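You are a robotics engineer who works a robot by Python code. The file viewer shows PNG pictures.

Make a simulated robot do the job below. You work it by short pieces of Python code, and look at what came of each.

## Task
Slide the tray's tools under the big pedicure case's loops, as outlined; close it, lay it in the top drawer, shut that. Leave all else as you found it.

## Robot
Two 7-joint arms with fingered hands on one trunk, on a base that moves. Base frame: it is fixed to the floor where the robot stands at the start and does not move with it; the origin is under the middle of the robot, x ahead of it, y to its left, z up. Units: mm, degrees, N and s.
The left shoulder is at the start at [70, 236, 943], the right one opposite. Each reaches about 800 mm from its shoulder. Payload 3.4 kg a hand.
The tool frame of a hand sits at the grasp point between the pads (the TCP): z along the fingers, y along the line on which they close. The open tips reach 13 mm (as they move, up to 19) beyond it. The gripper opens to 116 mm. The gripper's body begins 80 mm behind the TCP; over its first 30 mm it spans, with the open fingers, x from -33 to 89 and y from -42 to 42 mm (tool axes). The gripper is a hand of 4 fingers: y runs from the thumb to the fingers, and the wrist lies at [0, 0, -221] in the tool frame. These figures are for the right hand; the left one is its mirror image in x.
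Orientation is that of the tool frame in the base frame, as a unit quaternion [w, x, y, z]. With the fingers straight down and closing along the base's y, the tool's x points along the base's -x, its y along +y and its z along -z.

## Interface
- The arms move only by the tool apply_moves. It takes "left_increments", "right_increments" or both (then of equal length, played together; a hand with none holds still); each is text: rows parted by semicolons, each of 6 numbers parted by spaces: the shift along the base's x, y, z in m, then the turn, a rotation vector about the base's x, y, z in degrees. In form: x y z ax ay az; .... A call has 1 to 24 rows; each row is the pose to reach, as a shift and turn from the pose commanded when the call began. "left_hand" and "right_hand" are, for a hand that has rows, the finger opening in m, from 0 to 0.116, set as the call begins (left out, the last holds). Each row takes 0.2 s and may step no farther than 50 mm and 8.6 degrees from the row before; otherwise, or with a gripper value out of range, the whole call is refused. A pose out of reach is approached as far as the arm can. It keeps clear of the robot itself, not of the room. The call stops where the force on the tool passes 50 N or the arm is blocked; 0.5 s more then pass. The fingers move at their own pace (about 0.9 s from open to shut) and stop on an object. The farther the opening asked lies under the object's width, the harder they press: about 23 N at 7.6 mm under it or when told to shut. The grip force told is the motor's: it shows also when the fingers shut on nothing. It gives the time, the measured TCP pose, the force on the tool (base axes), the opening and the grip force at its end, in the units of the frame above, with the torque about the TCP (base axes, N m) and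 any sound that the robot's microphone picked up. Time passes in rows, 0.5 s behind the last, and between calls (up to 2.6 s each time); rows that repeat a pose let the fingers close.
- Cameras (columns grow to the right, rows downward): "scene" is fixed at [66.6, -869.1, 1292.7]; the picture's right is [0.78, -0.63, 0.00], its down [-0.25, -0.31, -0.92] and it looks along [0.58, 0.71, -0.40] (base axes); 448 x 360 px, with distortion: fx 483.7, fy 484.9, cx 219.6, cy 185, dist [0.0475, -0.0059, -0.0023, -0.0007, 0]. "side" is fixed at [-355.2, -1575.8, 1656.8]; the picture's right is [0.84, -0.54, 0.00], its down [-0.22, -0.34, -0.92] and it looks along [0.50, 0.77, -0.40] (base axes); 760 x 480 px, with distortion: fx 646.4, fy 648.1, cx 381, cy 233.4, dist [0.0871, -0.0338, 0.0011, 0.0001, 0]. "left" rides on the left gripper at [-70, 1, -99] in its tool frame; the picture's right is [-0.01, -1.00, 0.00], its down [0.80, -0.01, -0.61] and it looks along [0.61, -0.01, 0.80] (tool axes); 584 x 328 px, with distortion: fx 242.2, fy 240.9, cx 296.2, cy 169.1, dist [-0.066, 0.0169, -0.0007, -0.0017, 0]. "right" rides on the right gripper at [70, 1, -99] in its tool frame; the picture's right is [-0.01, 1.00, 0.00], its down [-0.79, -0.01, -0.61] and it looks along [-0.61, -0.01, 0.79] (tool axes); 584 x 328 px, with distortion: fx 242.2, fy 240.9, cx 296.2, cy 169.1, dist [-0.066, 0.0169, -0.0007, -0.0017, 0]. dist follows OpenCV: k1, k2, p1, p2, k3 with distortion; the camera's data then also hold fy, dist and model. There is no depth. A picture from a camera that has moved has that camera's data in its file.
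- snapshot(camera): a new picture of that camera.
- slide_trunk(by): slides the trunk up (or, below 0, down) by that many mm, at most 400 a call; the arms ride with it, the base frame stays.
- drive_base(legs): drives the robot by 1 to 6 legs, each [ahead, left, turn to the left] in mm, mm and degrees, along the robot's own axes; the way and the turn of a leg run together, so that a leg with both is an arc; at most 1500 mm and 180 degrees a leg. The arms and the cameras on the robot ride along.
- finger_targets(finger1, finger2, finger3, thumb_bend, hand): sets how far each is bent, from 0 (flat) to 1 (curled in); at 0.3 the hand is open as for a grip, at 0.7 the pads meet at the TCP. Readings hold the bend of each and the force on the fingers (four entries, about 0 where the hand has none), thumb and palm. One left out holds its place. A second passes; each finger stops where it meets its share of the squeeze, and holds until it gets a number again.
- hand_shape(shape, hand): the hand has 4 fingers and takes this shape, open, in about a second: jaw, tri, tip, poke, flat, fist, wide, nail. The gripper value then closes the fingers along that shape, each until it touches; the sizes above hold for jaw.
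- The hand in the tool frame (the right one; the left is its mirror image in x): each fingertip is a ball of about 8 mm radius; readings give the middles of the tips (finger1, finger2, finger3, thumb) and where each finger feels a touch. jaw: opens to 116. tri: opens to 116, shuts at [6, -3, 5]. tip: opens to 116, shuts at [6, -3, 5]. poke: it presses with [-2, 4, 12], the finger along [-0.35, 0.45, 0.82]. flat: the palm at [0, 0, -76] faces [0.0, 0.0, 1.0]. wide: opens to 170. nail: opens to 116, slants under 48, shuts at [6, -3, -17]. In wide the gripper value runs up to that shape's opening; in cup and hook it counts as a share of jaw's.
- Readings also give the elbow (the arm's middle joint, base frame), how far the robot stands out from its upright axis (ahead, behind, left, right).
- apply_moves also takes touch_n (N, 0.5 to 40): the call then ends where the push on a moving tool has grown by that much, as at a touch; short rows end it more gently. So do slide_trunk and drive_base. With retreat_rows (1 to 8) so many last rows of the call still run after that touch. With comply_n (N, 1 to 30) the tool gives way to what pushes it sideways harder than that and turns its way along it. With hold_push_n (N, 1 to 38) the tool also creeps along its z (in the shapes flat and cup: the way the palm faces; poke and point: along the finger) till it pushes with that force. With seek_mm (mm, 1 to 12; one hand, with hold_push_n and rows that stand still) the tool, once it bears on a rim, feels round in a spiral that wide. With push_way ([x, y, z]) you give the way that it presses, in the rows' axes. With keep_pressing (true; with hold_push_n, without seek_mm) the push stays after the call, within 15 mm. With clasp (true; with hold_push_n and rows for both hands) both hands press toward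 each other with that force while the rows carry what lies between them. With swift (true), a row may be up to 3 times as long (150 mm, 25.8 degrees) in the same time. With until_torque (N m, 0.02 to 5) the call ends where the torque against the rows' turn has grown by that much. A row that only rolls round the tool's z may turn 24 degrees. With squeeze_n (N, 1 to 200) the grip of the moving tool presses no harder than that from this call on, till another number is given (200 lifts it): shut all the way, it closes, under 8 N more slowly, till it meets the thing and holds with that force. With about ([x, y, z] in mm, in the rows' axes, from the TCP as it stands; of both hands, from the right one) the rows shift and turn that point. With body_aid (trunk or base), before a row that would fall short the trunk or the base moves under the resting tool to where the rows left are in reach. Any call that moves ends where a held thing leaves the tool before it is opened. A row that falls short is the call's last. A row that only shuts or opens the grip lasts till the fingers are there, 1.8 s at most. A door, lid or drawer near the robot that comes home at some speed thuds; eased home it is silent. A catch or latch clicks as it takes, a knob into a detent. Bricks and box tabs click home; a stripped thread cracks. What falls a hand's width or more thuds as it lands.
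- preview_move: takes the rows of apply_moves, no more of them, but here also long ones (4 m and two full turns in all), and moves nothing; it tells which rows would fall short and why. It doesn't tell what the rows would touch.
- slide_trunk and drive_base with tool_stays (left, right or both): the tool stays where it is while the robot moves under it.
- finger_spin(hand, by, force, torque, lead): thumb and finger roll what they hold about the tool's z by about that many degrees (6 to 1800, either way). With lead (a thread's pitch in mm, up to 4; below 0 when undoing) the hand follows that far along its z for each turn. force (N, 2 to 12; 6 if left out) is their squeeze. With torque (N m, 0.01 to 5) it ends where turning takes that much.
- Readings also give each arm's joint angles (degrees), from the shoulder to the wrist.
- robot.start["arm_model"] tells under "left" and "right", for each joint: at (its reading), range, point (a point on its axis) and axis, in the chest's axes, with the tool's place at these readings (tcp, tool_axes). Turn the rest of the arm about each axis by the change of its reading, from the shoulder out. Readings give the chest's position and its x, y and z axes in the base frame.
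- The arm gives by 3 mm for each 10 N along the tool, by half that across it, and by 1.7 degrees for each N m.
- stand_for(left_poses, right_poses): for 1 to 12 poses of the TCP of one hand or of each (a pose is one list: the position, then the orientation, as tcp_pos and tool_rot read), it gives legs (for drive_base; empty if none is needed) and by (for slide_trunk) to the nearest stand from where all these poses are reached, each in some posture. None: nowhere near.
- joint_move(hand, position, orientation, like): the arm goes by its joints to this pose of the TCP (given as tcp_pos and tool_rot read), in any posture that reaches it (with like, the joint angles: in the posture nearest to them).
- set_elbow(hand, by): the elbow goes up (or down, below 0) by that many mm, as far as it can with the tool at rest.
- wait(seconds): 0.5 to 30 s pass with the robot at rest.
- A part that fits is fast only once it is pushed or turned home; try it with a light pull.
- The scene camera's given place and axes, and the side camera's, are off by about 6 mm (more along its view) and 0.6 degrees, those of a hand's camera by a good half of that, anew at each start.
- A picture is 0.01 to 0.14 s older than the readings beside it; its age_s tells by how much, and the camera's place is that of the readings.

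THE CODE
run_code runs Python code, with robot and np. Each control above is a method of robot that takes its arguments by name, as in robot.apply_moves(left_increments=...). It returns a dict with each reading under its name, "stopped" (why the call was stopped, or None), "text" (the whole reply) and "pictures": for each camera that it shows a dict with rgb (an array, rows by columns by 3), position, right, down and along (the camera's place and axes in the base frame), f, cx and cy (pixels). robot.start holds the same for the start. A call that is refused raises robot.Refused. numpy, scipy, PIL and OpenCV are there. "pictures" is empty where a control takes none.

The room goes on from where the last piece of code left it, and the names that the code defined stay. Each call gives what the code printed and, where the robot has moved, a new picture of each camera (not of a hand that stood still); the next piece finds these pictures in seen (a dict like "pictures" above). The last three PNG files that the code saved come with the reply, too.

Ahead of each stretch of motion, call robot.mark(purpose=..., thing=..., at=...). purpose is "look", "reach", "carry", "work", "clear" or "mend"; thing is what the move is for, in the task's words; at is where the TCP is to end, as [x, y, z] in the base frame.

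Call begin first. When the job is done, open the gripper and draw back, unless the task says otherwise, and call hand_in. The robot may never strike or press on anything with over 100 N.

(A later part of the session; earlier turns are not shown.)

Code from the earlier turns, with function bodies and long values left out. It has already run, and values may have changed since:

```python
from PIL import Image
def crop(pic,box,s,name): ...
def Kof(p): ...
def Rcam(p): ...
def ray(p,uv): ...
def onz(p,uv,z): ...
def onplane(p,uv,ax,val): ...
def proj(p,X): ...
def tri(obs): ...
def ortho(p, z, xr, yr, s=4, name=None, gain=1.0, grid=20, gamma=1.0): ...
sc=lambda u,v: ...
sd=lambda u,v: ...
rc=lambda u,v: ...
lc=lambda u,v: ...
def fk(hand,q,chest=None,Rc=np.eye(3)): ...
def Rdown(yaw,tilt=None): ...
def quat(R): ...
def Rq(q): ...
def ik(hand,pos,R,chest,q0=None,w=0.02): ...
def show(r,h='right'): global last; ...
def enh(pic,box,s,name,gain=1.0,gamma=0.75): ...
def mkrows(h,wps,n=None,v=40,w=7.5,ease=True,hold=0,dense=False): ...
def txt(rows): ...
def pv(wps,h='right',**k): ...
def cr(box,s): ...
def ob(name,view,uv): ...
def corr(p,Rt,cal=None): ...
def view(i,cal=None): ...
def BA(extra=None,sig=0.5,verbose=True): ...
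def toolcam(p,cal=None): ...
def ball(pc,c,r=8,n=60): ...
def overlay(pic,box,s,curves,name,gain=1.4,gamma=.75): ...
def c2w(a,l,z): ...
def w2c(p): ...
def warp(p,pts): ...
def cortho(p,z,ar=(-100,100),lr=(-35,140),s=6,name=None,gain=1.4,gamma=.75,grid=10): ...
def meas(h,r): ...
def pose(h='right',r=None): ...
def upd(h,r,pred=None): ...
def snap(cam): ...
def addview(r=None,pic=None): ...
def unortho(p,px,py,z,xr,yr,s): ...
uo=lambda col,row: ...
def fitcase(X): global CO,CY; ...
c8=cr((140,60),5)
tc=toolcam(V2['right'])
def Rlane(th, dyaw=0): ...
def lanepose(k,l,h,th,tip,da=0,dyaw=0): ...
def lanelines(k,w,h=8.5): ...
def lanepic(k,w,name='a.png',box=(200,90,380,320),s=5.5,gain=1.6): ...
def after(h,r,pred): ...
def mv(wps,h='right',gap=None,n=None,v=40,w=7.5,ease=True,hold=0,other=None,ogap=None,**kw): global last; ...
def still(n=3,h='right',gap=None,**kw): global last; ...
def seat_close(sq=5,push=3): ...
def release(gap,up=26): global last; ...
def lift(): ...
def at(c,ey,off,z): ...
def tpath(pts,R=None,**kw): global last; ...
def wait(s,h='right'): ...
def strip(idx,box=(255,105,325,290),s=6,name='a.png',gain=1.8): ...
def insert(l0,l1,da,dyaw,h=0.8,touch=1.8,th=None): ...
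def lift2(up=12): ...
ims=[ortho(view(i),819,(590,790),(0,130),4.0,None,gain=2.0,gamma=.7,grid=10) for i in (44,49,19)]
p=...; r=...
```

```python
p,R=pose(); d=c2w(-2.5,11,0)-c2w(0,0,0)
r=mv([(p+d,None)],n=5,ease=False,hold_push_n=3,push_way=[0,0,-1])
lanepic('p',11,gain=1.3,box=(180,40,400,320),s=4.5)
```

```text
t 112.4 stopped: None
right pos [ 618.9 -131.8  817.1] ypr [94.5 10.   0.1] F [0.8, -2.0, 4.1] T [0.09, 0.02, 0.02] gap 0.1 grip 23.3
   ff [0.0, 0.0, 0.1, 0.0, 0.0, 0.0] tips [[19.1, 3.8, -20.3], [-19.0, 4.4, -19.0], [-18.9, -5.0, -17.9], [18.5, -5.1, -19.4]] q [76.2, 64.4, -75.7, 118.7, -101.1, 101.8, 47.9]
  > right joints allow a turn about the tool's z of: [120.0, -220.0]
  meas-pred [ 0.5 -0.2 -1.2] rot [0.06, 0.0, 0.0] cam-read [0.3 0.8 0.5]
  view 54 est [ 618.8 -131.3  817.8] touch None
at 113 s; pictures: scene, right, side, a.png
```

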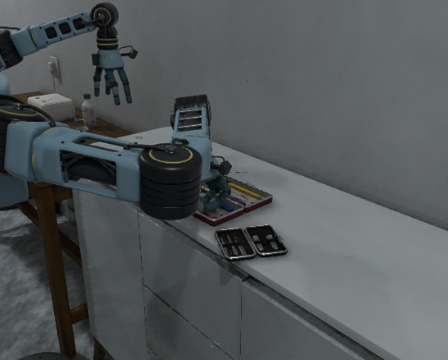

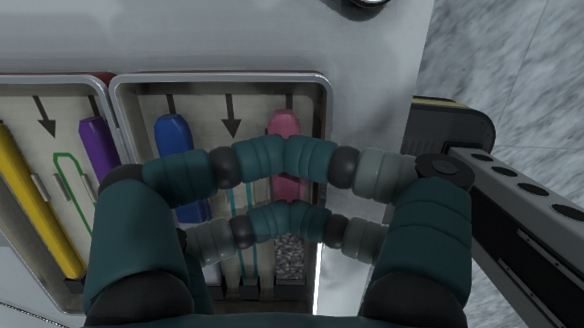

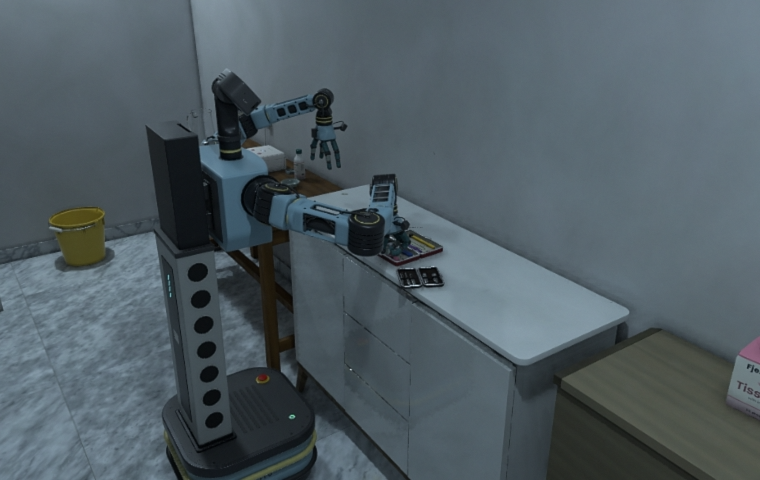

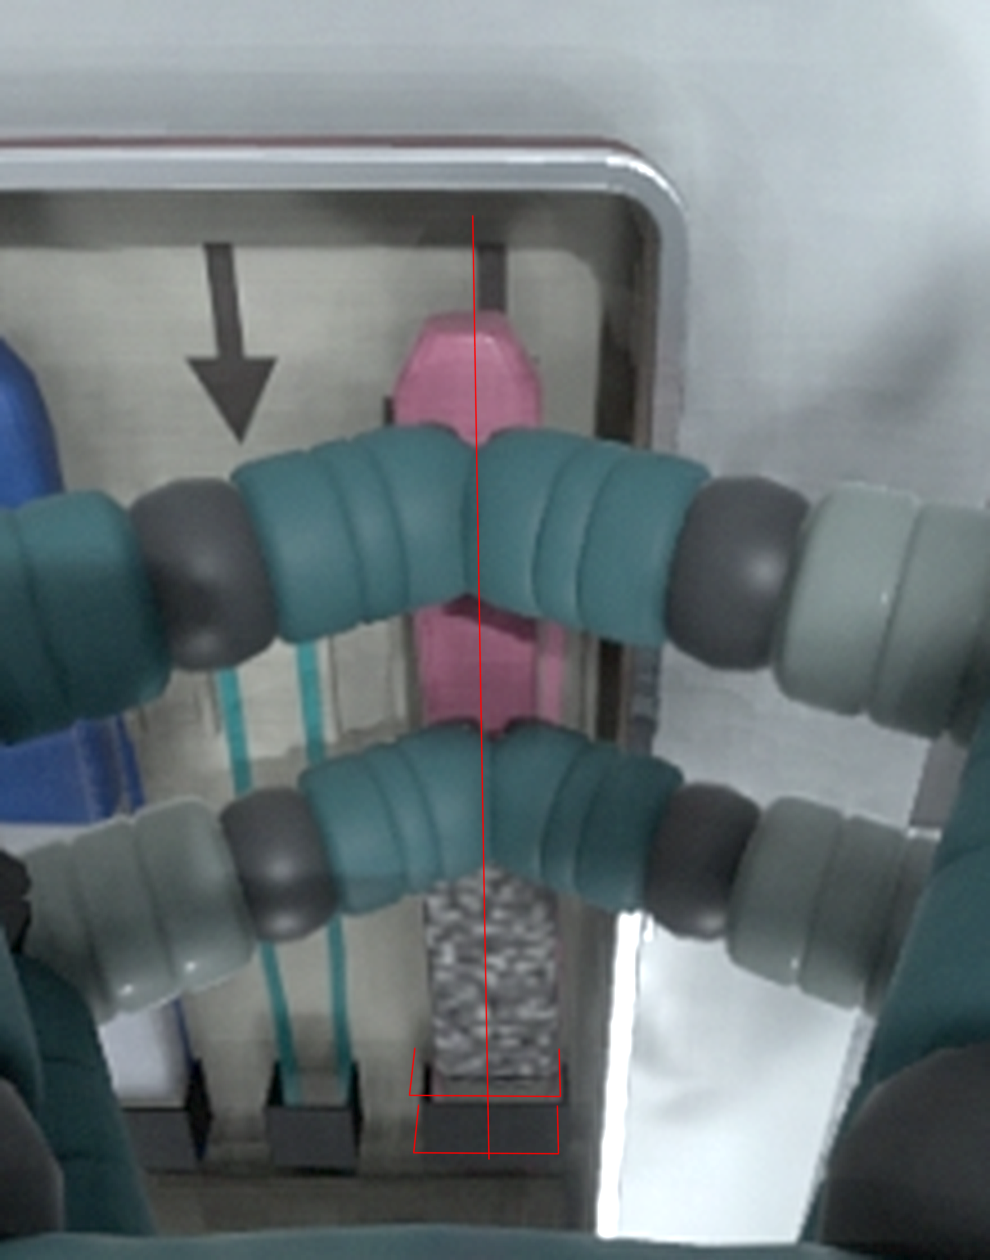

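```python
robot.mark(purpose='reach',thing='the teal tool on the tray',at=[703,68,809])
p,R=pose(); Rb=Rdown(179.3)
r=mv([(p+[1,3,20],R),((665,-20,848),Rdown(140)),((703,61.3,832),Rb),((703,61.3,816),Rb)],n=19,gap=14)
enh(view(-1),(140,60,440,300),5,'a.png',2.0)
```

```text
t 116.9 stopped: None
right pos [701.5  61.1 815.3] ypr [179.2  -0.2   0.1] F [0.5, 0.2, 0.6] T [0.02, 0.01, 0.01] gap 14.4 grip 0.0
   ff [0.0, 0.0, 0.0, 0.0, 0.0, 0.1] tips [[19.8, 15.1, -18.6], [-18.4, 15.0, -17.6], [-19.0, -15.7, -18.0], [19.0, -15.0, -16.6]] q [80.3, 27.2, -78.1, 88.3, -98.9, 97.1, -29.6]
  > right joints allow a turn about the tool's z of: [210.0, -140.0]
  meas-pred [-1.7  0.6 -0.3] rot [-0.11, 0.23, -0.1] cam-read [-0.4  1.7  0.8]
  view 55 est [701.3  61.9 815.7] touch None
at 117 s; pictures: scene, right, side, a.png
```

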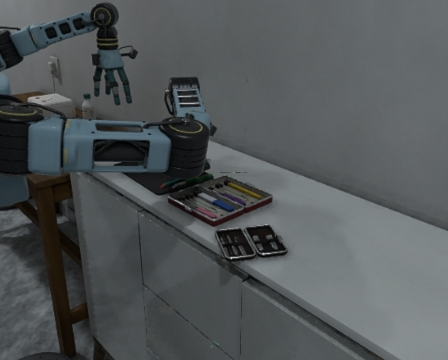

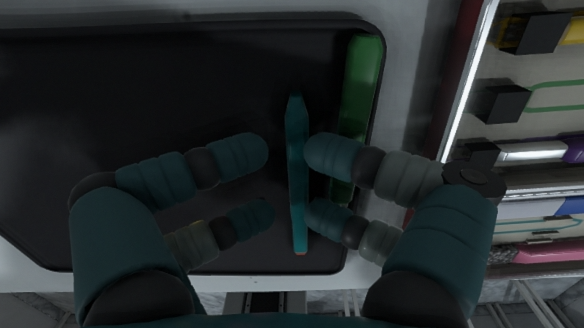

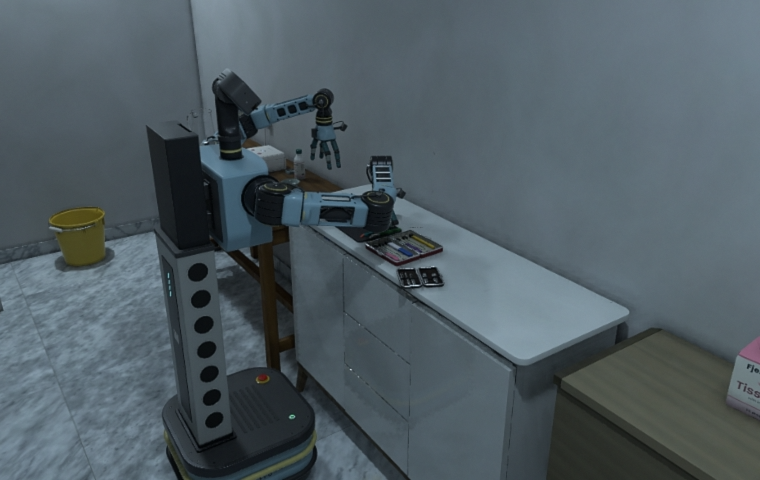

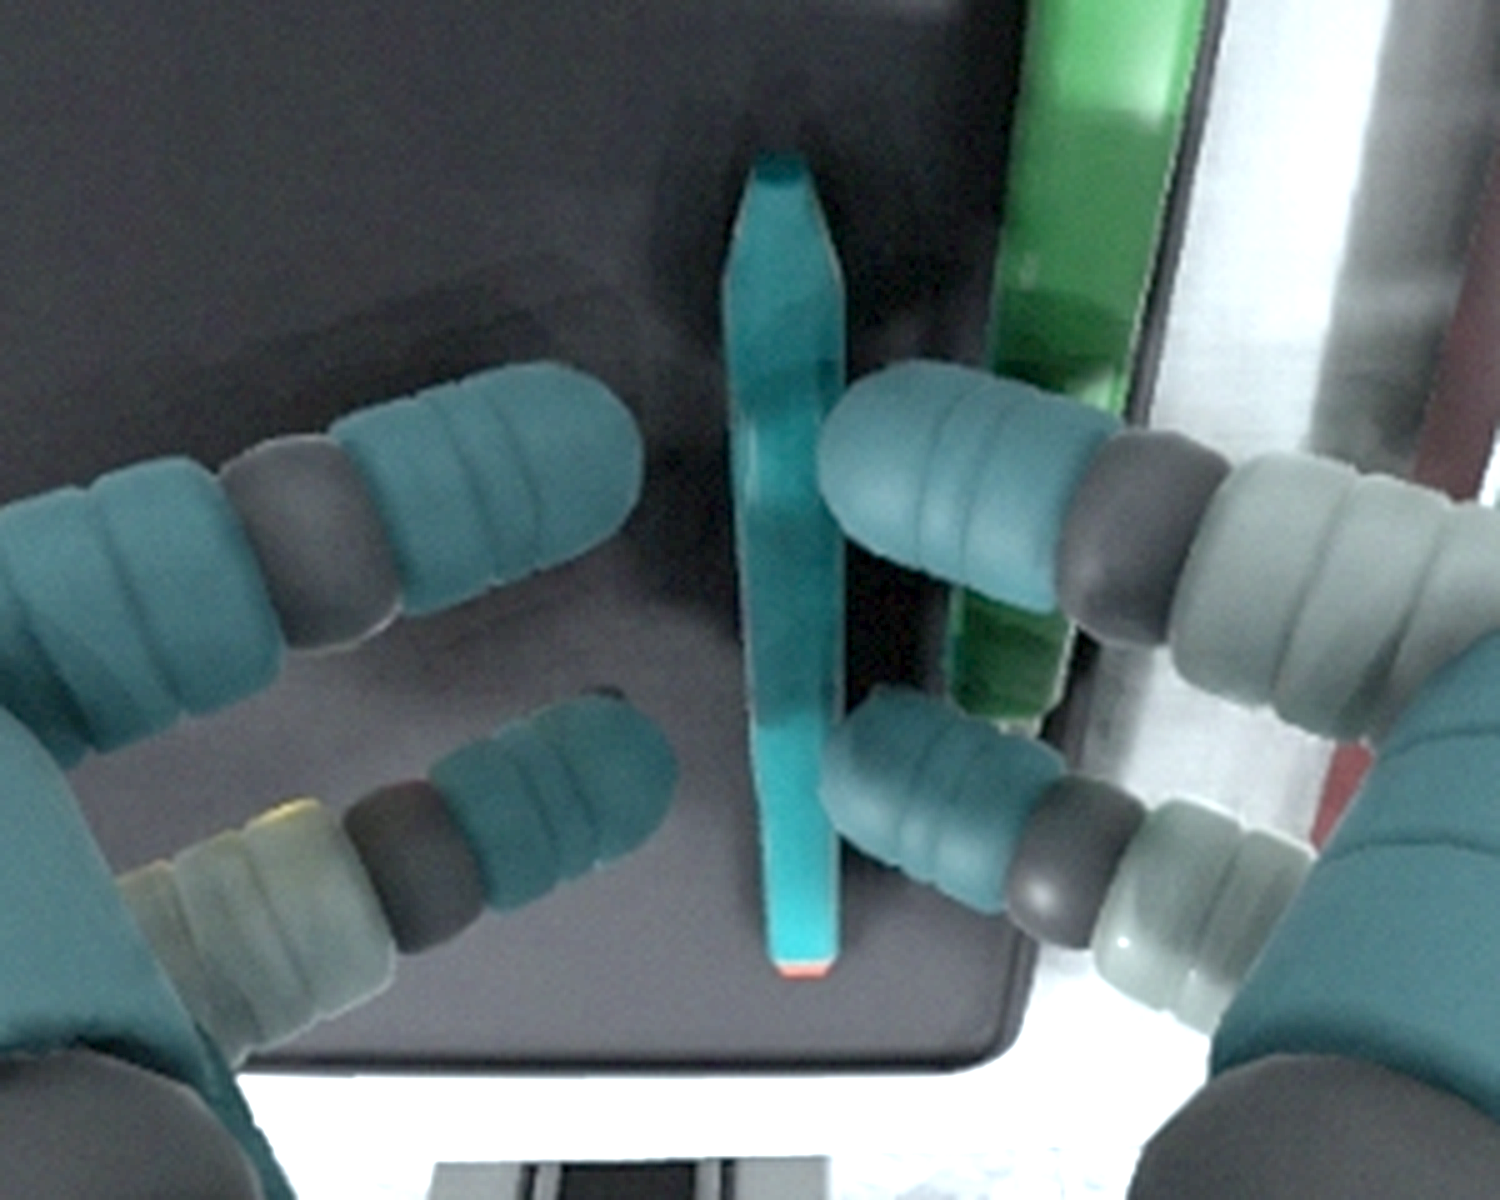

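```python
zt=pose()[0][2]
def tf(u,v,h): return onplane(tc,c8(u,v),2,zt-813-h)
print('teal tail',tf(780,183,6.5),'taper L/R',tf(724,290,8),tf(845,290,8),'front L/R',tf(752,720,8),tf(842,720,8),'joint',tf(803,963,7),'tip',tf(805,977,1.5))
print('green side',tf(1000,300,8),tf(948,660,8),tf(1150,300,9),tf(1075,640,9))
ortho(view(-1),820,(630,790),(-20,90),7,'a.png',gain=2.2,gamma=.7,grid=10)
```

```text
teal tail [37.5  4.3 -3.8] taper L/R [28.9 -0.5 -5.3] [28.8  9.6 -5.3] front L/R [-21.8   0.4  -5.3] [-21.9  10.1  -5.3] joint [-68.9   5.8  -4.3] tip [-80.6   6.1   1.2]
green side [27.7 22.7 -5.3] [-13.2  21.1  -5.3] [28.2 35.1 -6.3] [-9.7 33.7 -6.3]
at 117 s; pictures: a.png
```

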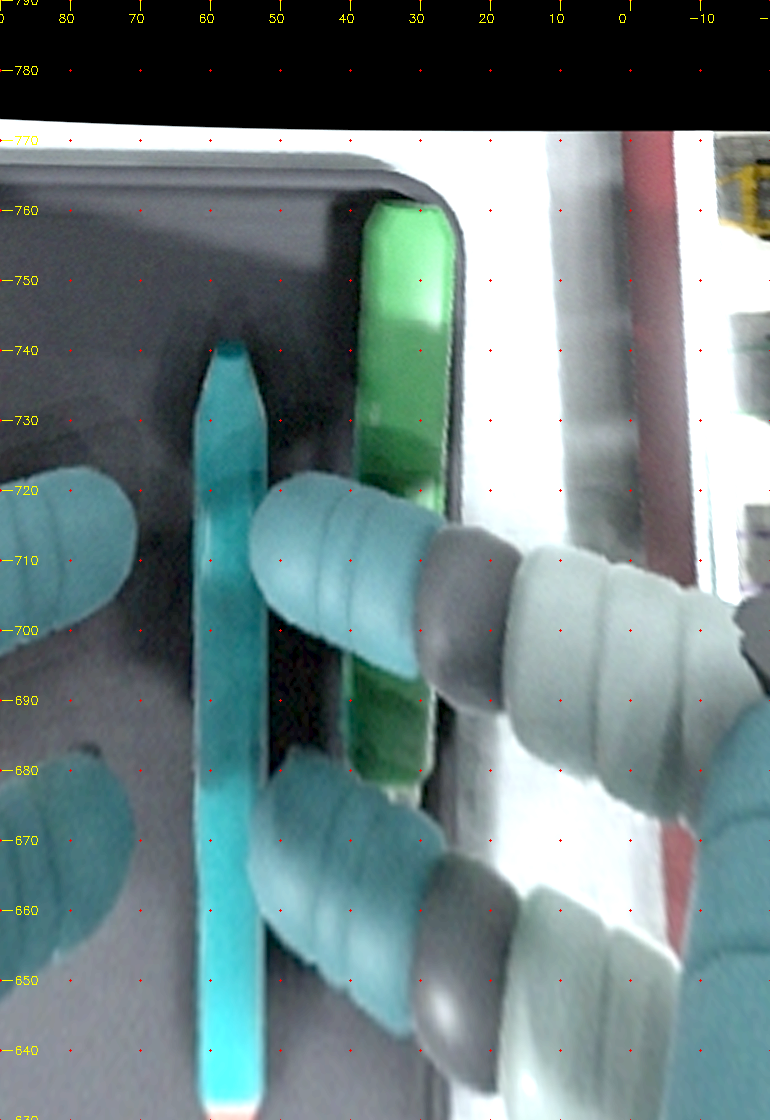

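```python
p,R=pose()
rows=[[0.0015,0,(813-p[2])/1000,0,0,0],[0.003,0.001,(811.3-p[2])/1000,0,0,0],[0.004,0.0035,(809.8-p[2])/1000,0,0,0],[0.004,0.006,(808.8-p[2])/1000,0,0,0]]
r=robot.apply_moves(right_increments=txt(rows)); show(r); after('right',r,(p+np.array(rows[-1][:3])*1000,R))
r=still(4,gap=0,squeeze_n=200)
strip([-2,-1],box=(235,85,345,290),gain=2.2)
```

```text
t 118.0 stopped: None
right pos [707.4  65.  808.7] ypr [179.2  -0.2   0.1] F [-1.7, -0.5, 0.6] T [-0.02, 0.02, 0.04] gap 14.4 grip 0.0
   ff [0.1, 0.0, 0.0, 0.0, 0.0, 0.0] tips [[19.8, 15.1, -18.6], [-18.4, 15.0, -17.6], [-19.0, -15.7, -18.0], [19.0, -15.0, -16.6]] q [79.9, 25.8, -78.6, 86.3, -99.5, 96.3, -30.2]
  > right joints allow a turn about the tool's z of: [210.0, -140.0]
  meas-pred [ 2.5 -1.8 -0.1] rot [0.0, 0.0, 0.0] cam-read [0.8 2.3 0.1]
  view 56 est [707.8  66.1 808.7] touch None
t 119.5 stopped: None
right pos [706.3  67.9 809.4] ypr [179.2  -0.2   0.1] F [-0.4, 0.0, 4.1] T [-0.03, -0.04, -0.01] gap 4.5 grip 5.0
   ff [1.4, 1.9, 1.7, 0.0, 1.5, 0.1] tips [[19.4, 7.4, -19.1], [-19.3, 7.7, -18.4], [-19.3, -8.9, -18.4], [18.9, -8.6, -19.0]] q [80.0, 25.8, -78.5, 86.2, -99.5, 96.3, -30.2]
  > right joints allow a turn about the tool's z of: [210.0, -140.0]
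  meas-pred [-0.6  1.4  1. ] rot [0.0, 0.0, 0.0] cam-read [ 1.7 -0.8  0.6]
  view 57 est [707.4  67.  809.3] touch [[18.4, 3.6, -12.2], [-18.2, 4.5, -12.7], [-17.9, -4.4, -12.7], [19.0, -4.3, -13.6]]
  meanF [-0.16, -0.21, 1.66]
at 120 s; pictures: scene, right, side, a.png
```

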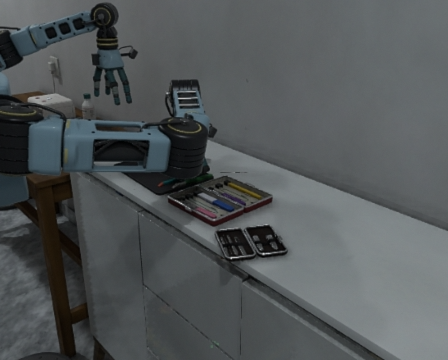

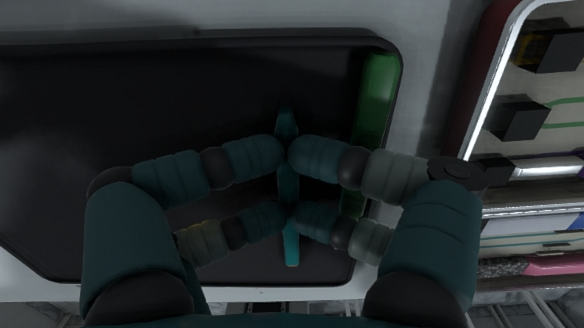

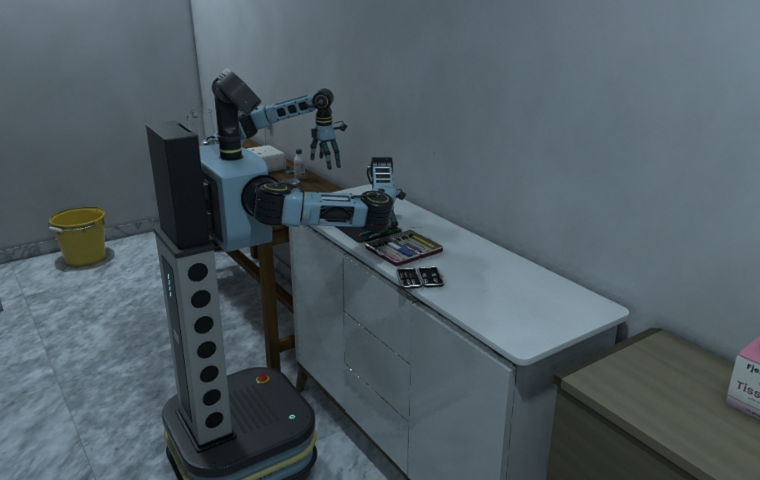

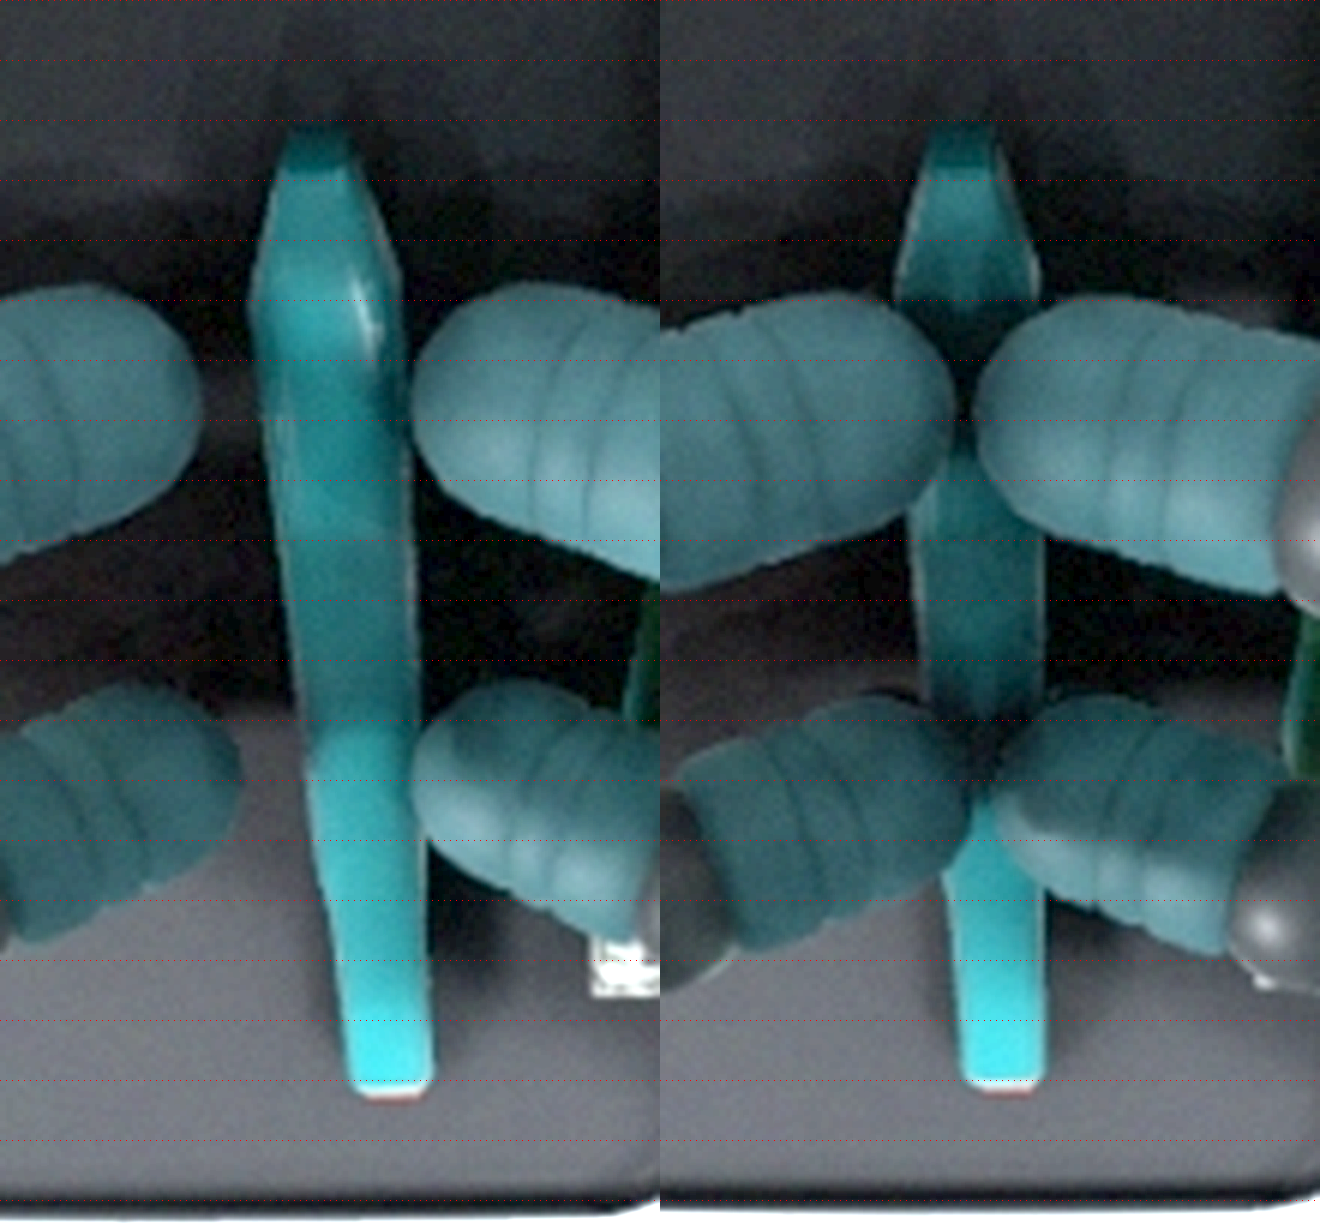

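```python
r=wait(1.0); print(r['right_bend'])
```

```text
t 120.5 stopped: None
right pos [706.3  67.9 809.4] ypr [179.2  -0.1   0.1] F [-0.9, -0.4, 3.2] T [-0.02, 0.0, 0.0] gap 4.3 grip 5.2
   ff [1.8, 1.9, 1.7, 0.0, 1.5, 0.0] tips [[19.4, 7.4, -19.1], [-19.3, 7.7, -18.4], [-19.3, -8.9, -18.4], [18.9, -8.6, -19.0]] q [80.0, 25.8, -78.5, 86.2, -99.5, 96.3, -30.2]
  meas-pred [-0.2  0.5  0.4] rot [-0.0, -0.11, 0.0] cam-read [ 1.9 -0.8  0.5]
  view 58 est [707.3  67.3 809.5] touch [[18.0, 3.5, -12.7], [-20.7, 4.0, -12.6], [-17.6, -4.3, -12.9], [18.3, -4.4, -13.6]]
  meanF [-0.23, -0.14, 3.09]
[0.75, 0.75, 0.75, 0.5]
at 121 s; pictures: scene, side
```

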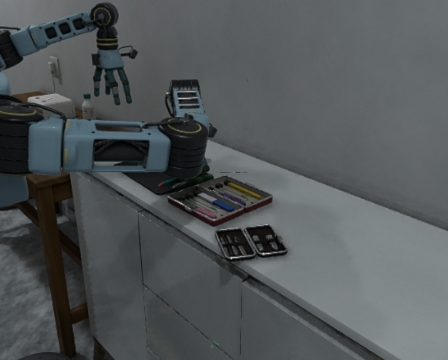

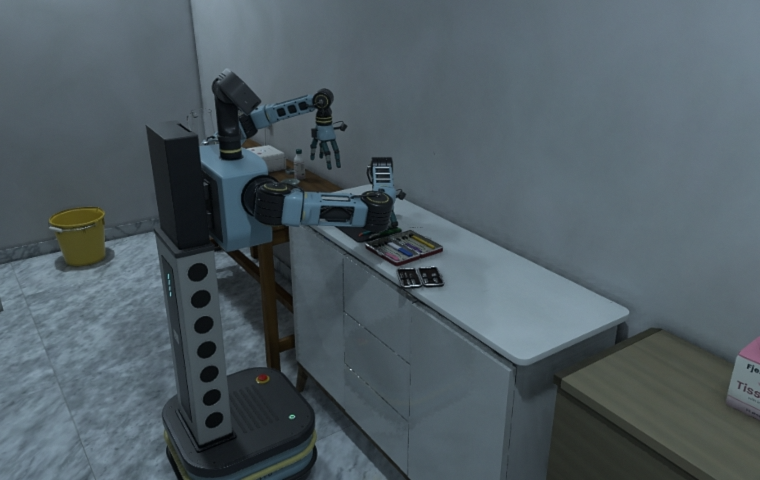

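```python
robot.mark(purpose='carry',thing='the teal tool',at=[648,-138,826])
p,R=pose()
r=robot.apply_moves(right_increments=txt([[0,0,z/1000,0,0,0] for z in (0.7,1.4,2.2,3.2,4.5)]),right_hand=0.0,squeeze_n=200); show(r); after('right',r,(p+[0,0,4.5],R))
strip([-2,-1],box=(235,85,345,290),gain=2.2)
```

```text
t 122.2 stopped: None
right pos [706.1  66.9 813.1] ypr [179.2  -0.2   0.1] F [-0.1, -0.2, -0.4] T [0.01, -0.02, 0.04] gap 2.6 grip 10.6
   ff [5.0, 5.1, 5.0, 0.0, 4.9, 0.1] tips [[19.0, 7.0, -18.1], [-20.0, 8.1, -18.2], [-19.7, -8.3, -17.9], [18.4, -7.9, -19.1]] q [80.3, 25.8, -78.3, 86.5, -99.2, 96.7, -30.0]
  > right joints allow a turn about the tool's z of: [210.0, -140.0]
  meas-pred [-0.8  0.1 -1.2] rot [0.0, 0.07, -0.0] cam-read [ 0.8  0.9 -0.5]
  view 59 est [706.8  67.3 813.3] touch [[18.7, 5.0, -9.9], [-19.2, 4.9, -10.2], [-19.0, -4.8, -10.0], [17.7, -5.1, -10.1]]
at 122 s; pictures: scene, right, side, a.png
```

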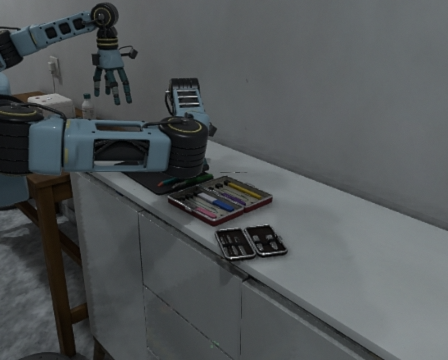

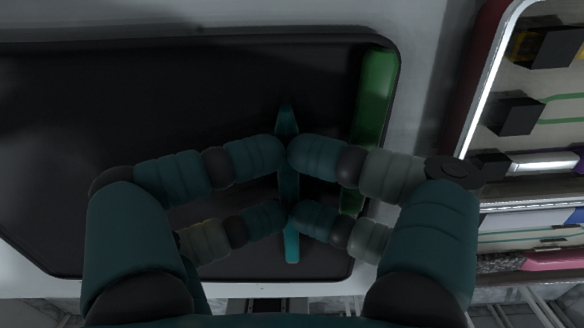

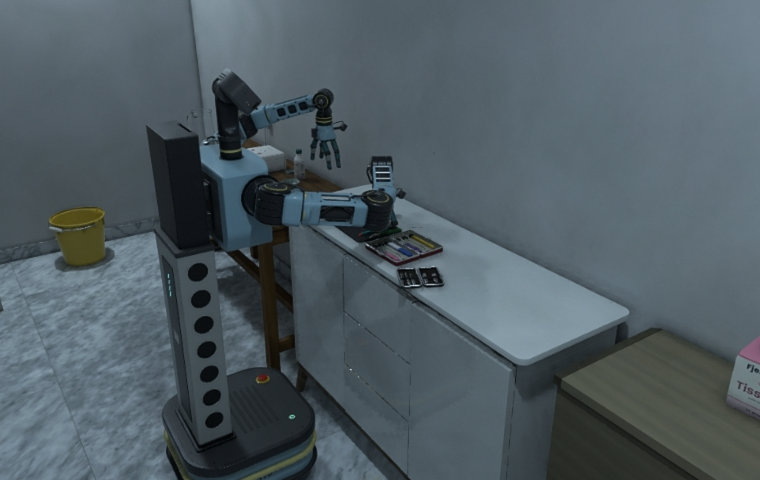

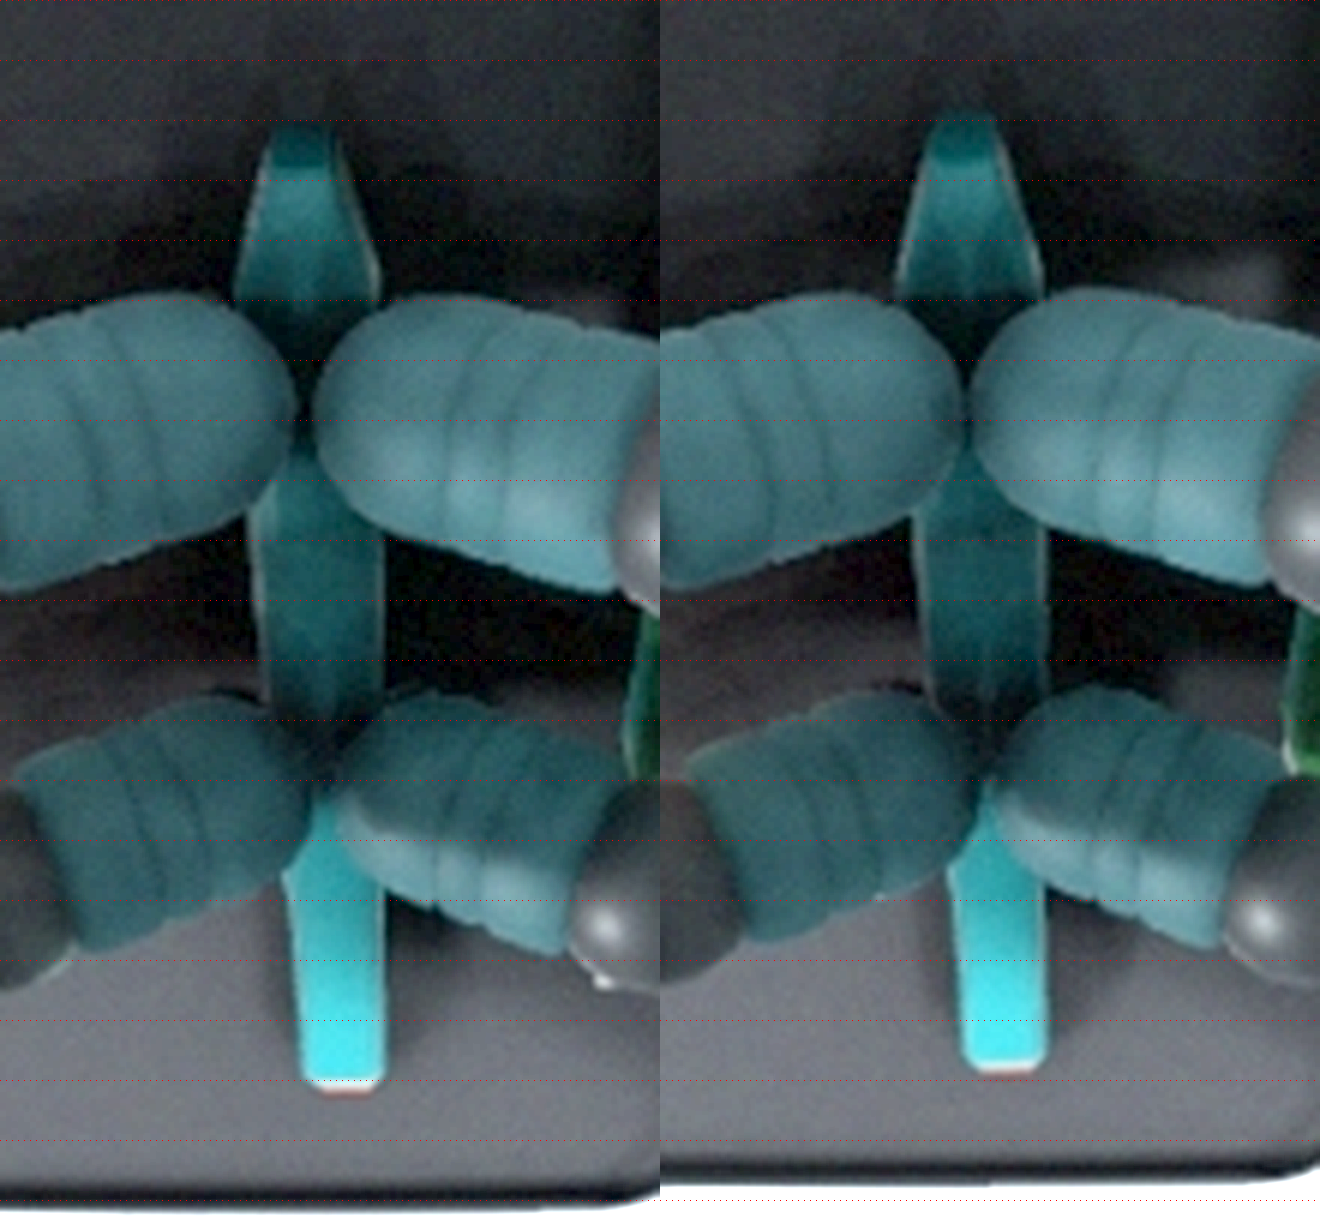

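```python
p,R=pose()
r=mv([(p+[0,0,7],None)],n=4,ease=False)
r=wait(1.0)
strip([-3,-2,-1],box=(250,85,330,290),gain=2.2)
```

```text
t 123.7 stopped: None
right pos [706.4  68.2 819.8] ypr [179.2  -0.2   0.1] F [0.2, -0.8, -0.5] T [0.0, -0.06, 0.0] gap 1.9 grip 22.9
   ff [14.3, 15.0, 14.2, 0.1, 15.2, 0.0] tips [[19.0, 7.0, -18.1], [-20.0, 8.1, -18.2], [-19.7, -8.3, -17.9], [18.6, -8.2, -18.0]] q [80.9, 25.5, -78.0, 86.3, -98.7, 97.4, -29.9]
  > right joints allow a turn about the tool's z of: [210.0, -140.0]
  meas-pred [-0.   0.7 -0.4] rot [0.0, 0.03, -0.0] cam-read [ 0.8 -0.3  0.3]
  view 60 est [706.8  67.8 820.1] touch [[18.2, 5.1, -10.1], [-19.0, 4.8, -10.2], [-19.3, -5.5, -9.9], [18.2, -5.3, -10.4]]
t 124.7 stopped: None
right pos [706.4  68.2 819.7] ypr [179.2  -0.2   0.1] F [0.0, 1.5, -0.7] T [0.0, 0.0, 0.0] gap 1.9 grip 23.2
   ff [16.5, 17.1, 16.8, 0.0, 16.9, 0.0] tips [[19.0, 7.0, -18.1], [-20.0, 8.1, -18.2], [-19.7, -8.3, -17.9], [18.6, -8.2, -18.0]] q [80.9, 25.5, -78.0, 86.3, -98.7, 97.4, -29.9]
  meas-pred [-0.1  0.3 -0.2] rot [0.0, 0.01, -0.0] cam-read [ 0.7 -0.2  0.3]
  view 61 est [706.8  68.  819.9] touch [[19.1, 5.4, -10.9], [-18.5, 5.8, -10.1], [-19.5, -5.0, -9.7], [17.8, -5.2, -10.3]]
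  meanF [0.02, 0.0, -0.2]
at 125 s; pictures: scene, right, side, a.png
```

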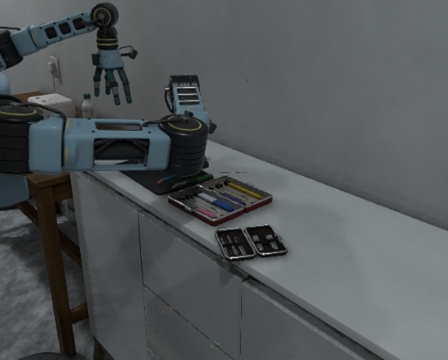

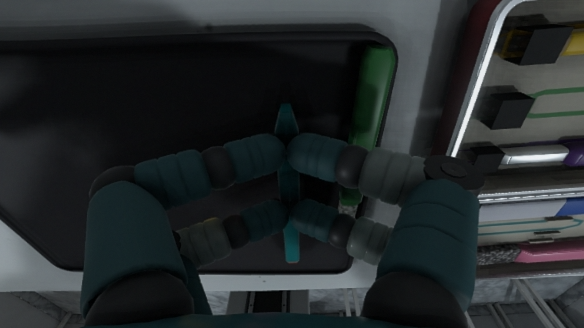

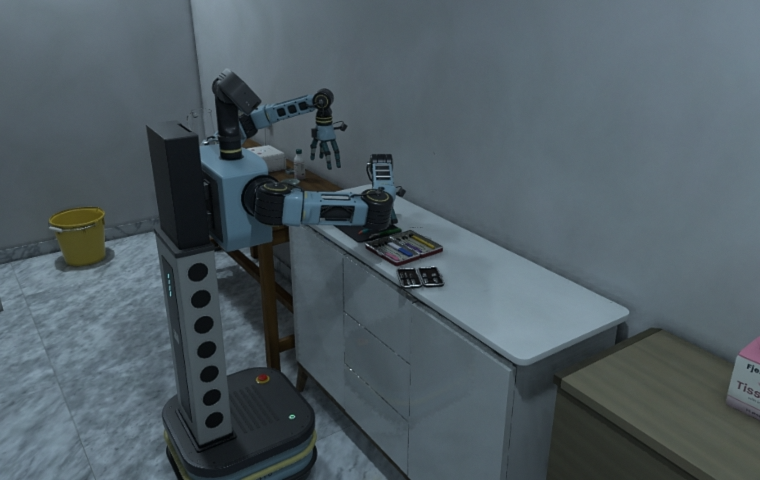

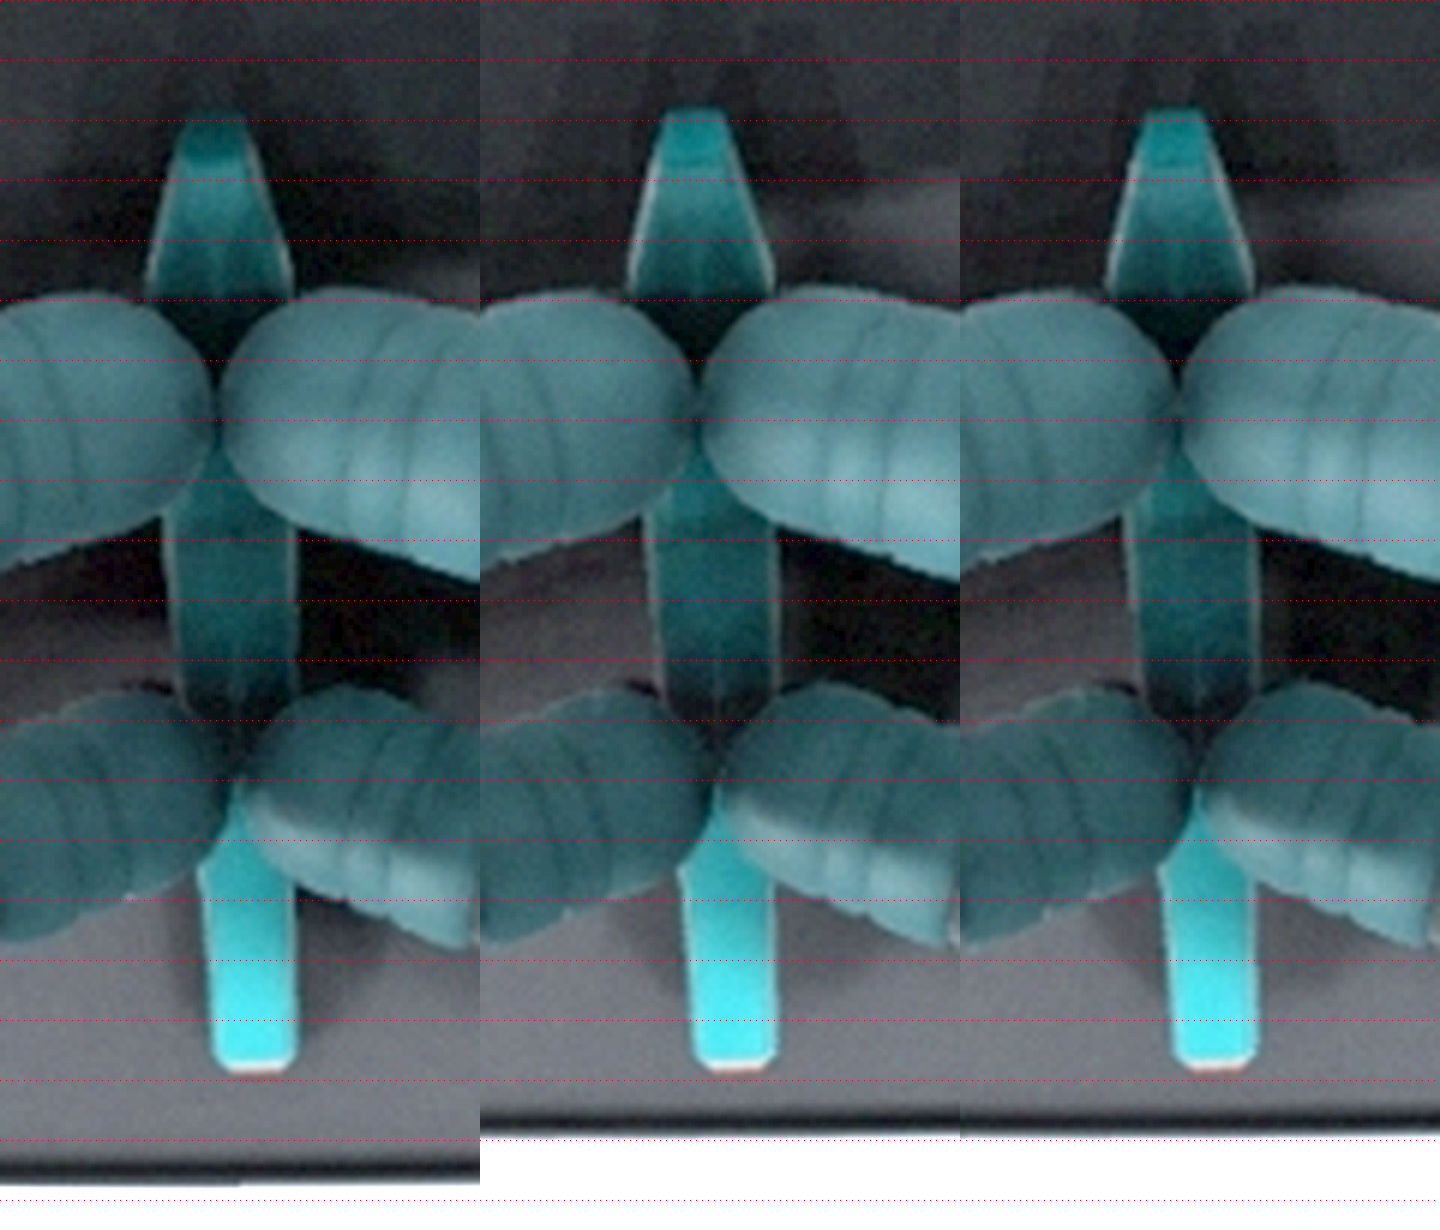

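```python
ct=cr((250,85),6)
print(onplane(tc,ct(1175-960,160),2,-9),onplane(tc,ct(1217-960,1060),2,-8.2))
TIP=[-85.5,0.2,-1.1]; TH=6
p,R=pose()
p1,R1=lanepose('t',93,20,TH,TIP,da=-0.7,dyaw=0.0); p2,R2=lanepose('t',94,5,TH,TIP,da=-0.7,dyaw=0.0)
path=[(p+[0,-2,15],R),((680,-20,842),Rdown(135)),(p1+[0,6,1],R1),(p2,R2)]
r=mv(path,n=19)
lanepic('t',6,gain=1.4); enh(view(-1),(240,220,340,320),10,'b.png',1.5)
```

```text
[33.3  0.2 -9. ] [-73.6   0.6  -8.2]
t 129.0 stopped: None
right pos [ 647.6 -138.3  825.4] ypr [93.8  6.3  0. ] F [0.6, -0.6, -0.4] T [0.01, -0.02, 0.02] gap 1.5 grip 22.9
   ff [16.2, 17.1, 17.0, 0.0, 16.3, 0.0] tips [[19.0, 7.0, -18.1], [-20.0, 8.1, -18.2], [-19.7, -8.3, -17.9], [18.6, -8.2, -18.0]] q [75.1, 62.6, -71.9, 111.0, -99.5, 101.0, 42.5]
  > right joints allow a turn about the tool's z of: [130.0, -210.0]
  meas-pred [ 0.1 -1.9 -1.7] rot [-0.33, 0.03, 0.3] cam-read [ 0.  -0.  -0.4]
  view 62 est [ 647.6 -138.3  825.2] touch [[18.0, 4.7, -10.4], [-18.6, 5.7, -10.0], [-17.8, -5.1, -9.8], [17.8, -4.2, -10.3]]
at 129 s; pictures: scene, right, side, a.png, b.png
```

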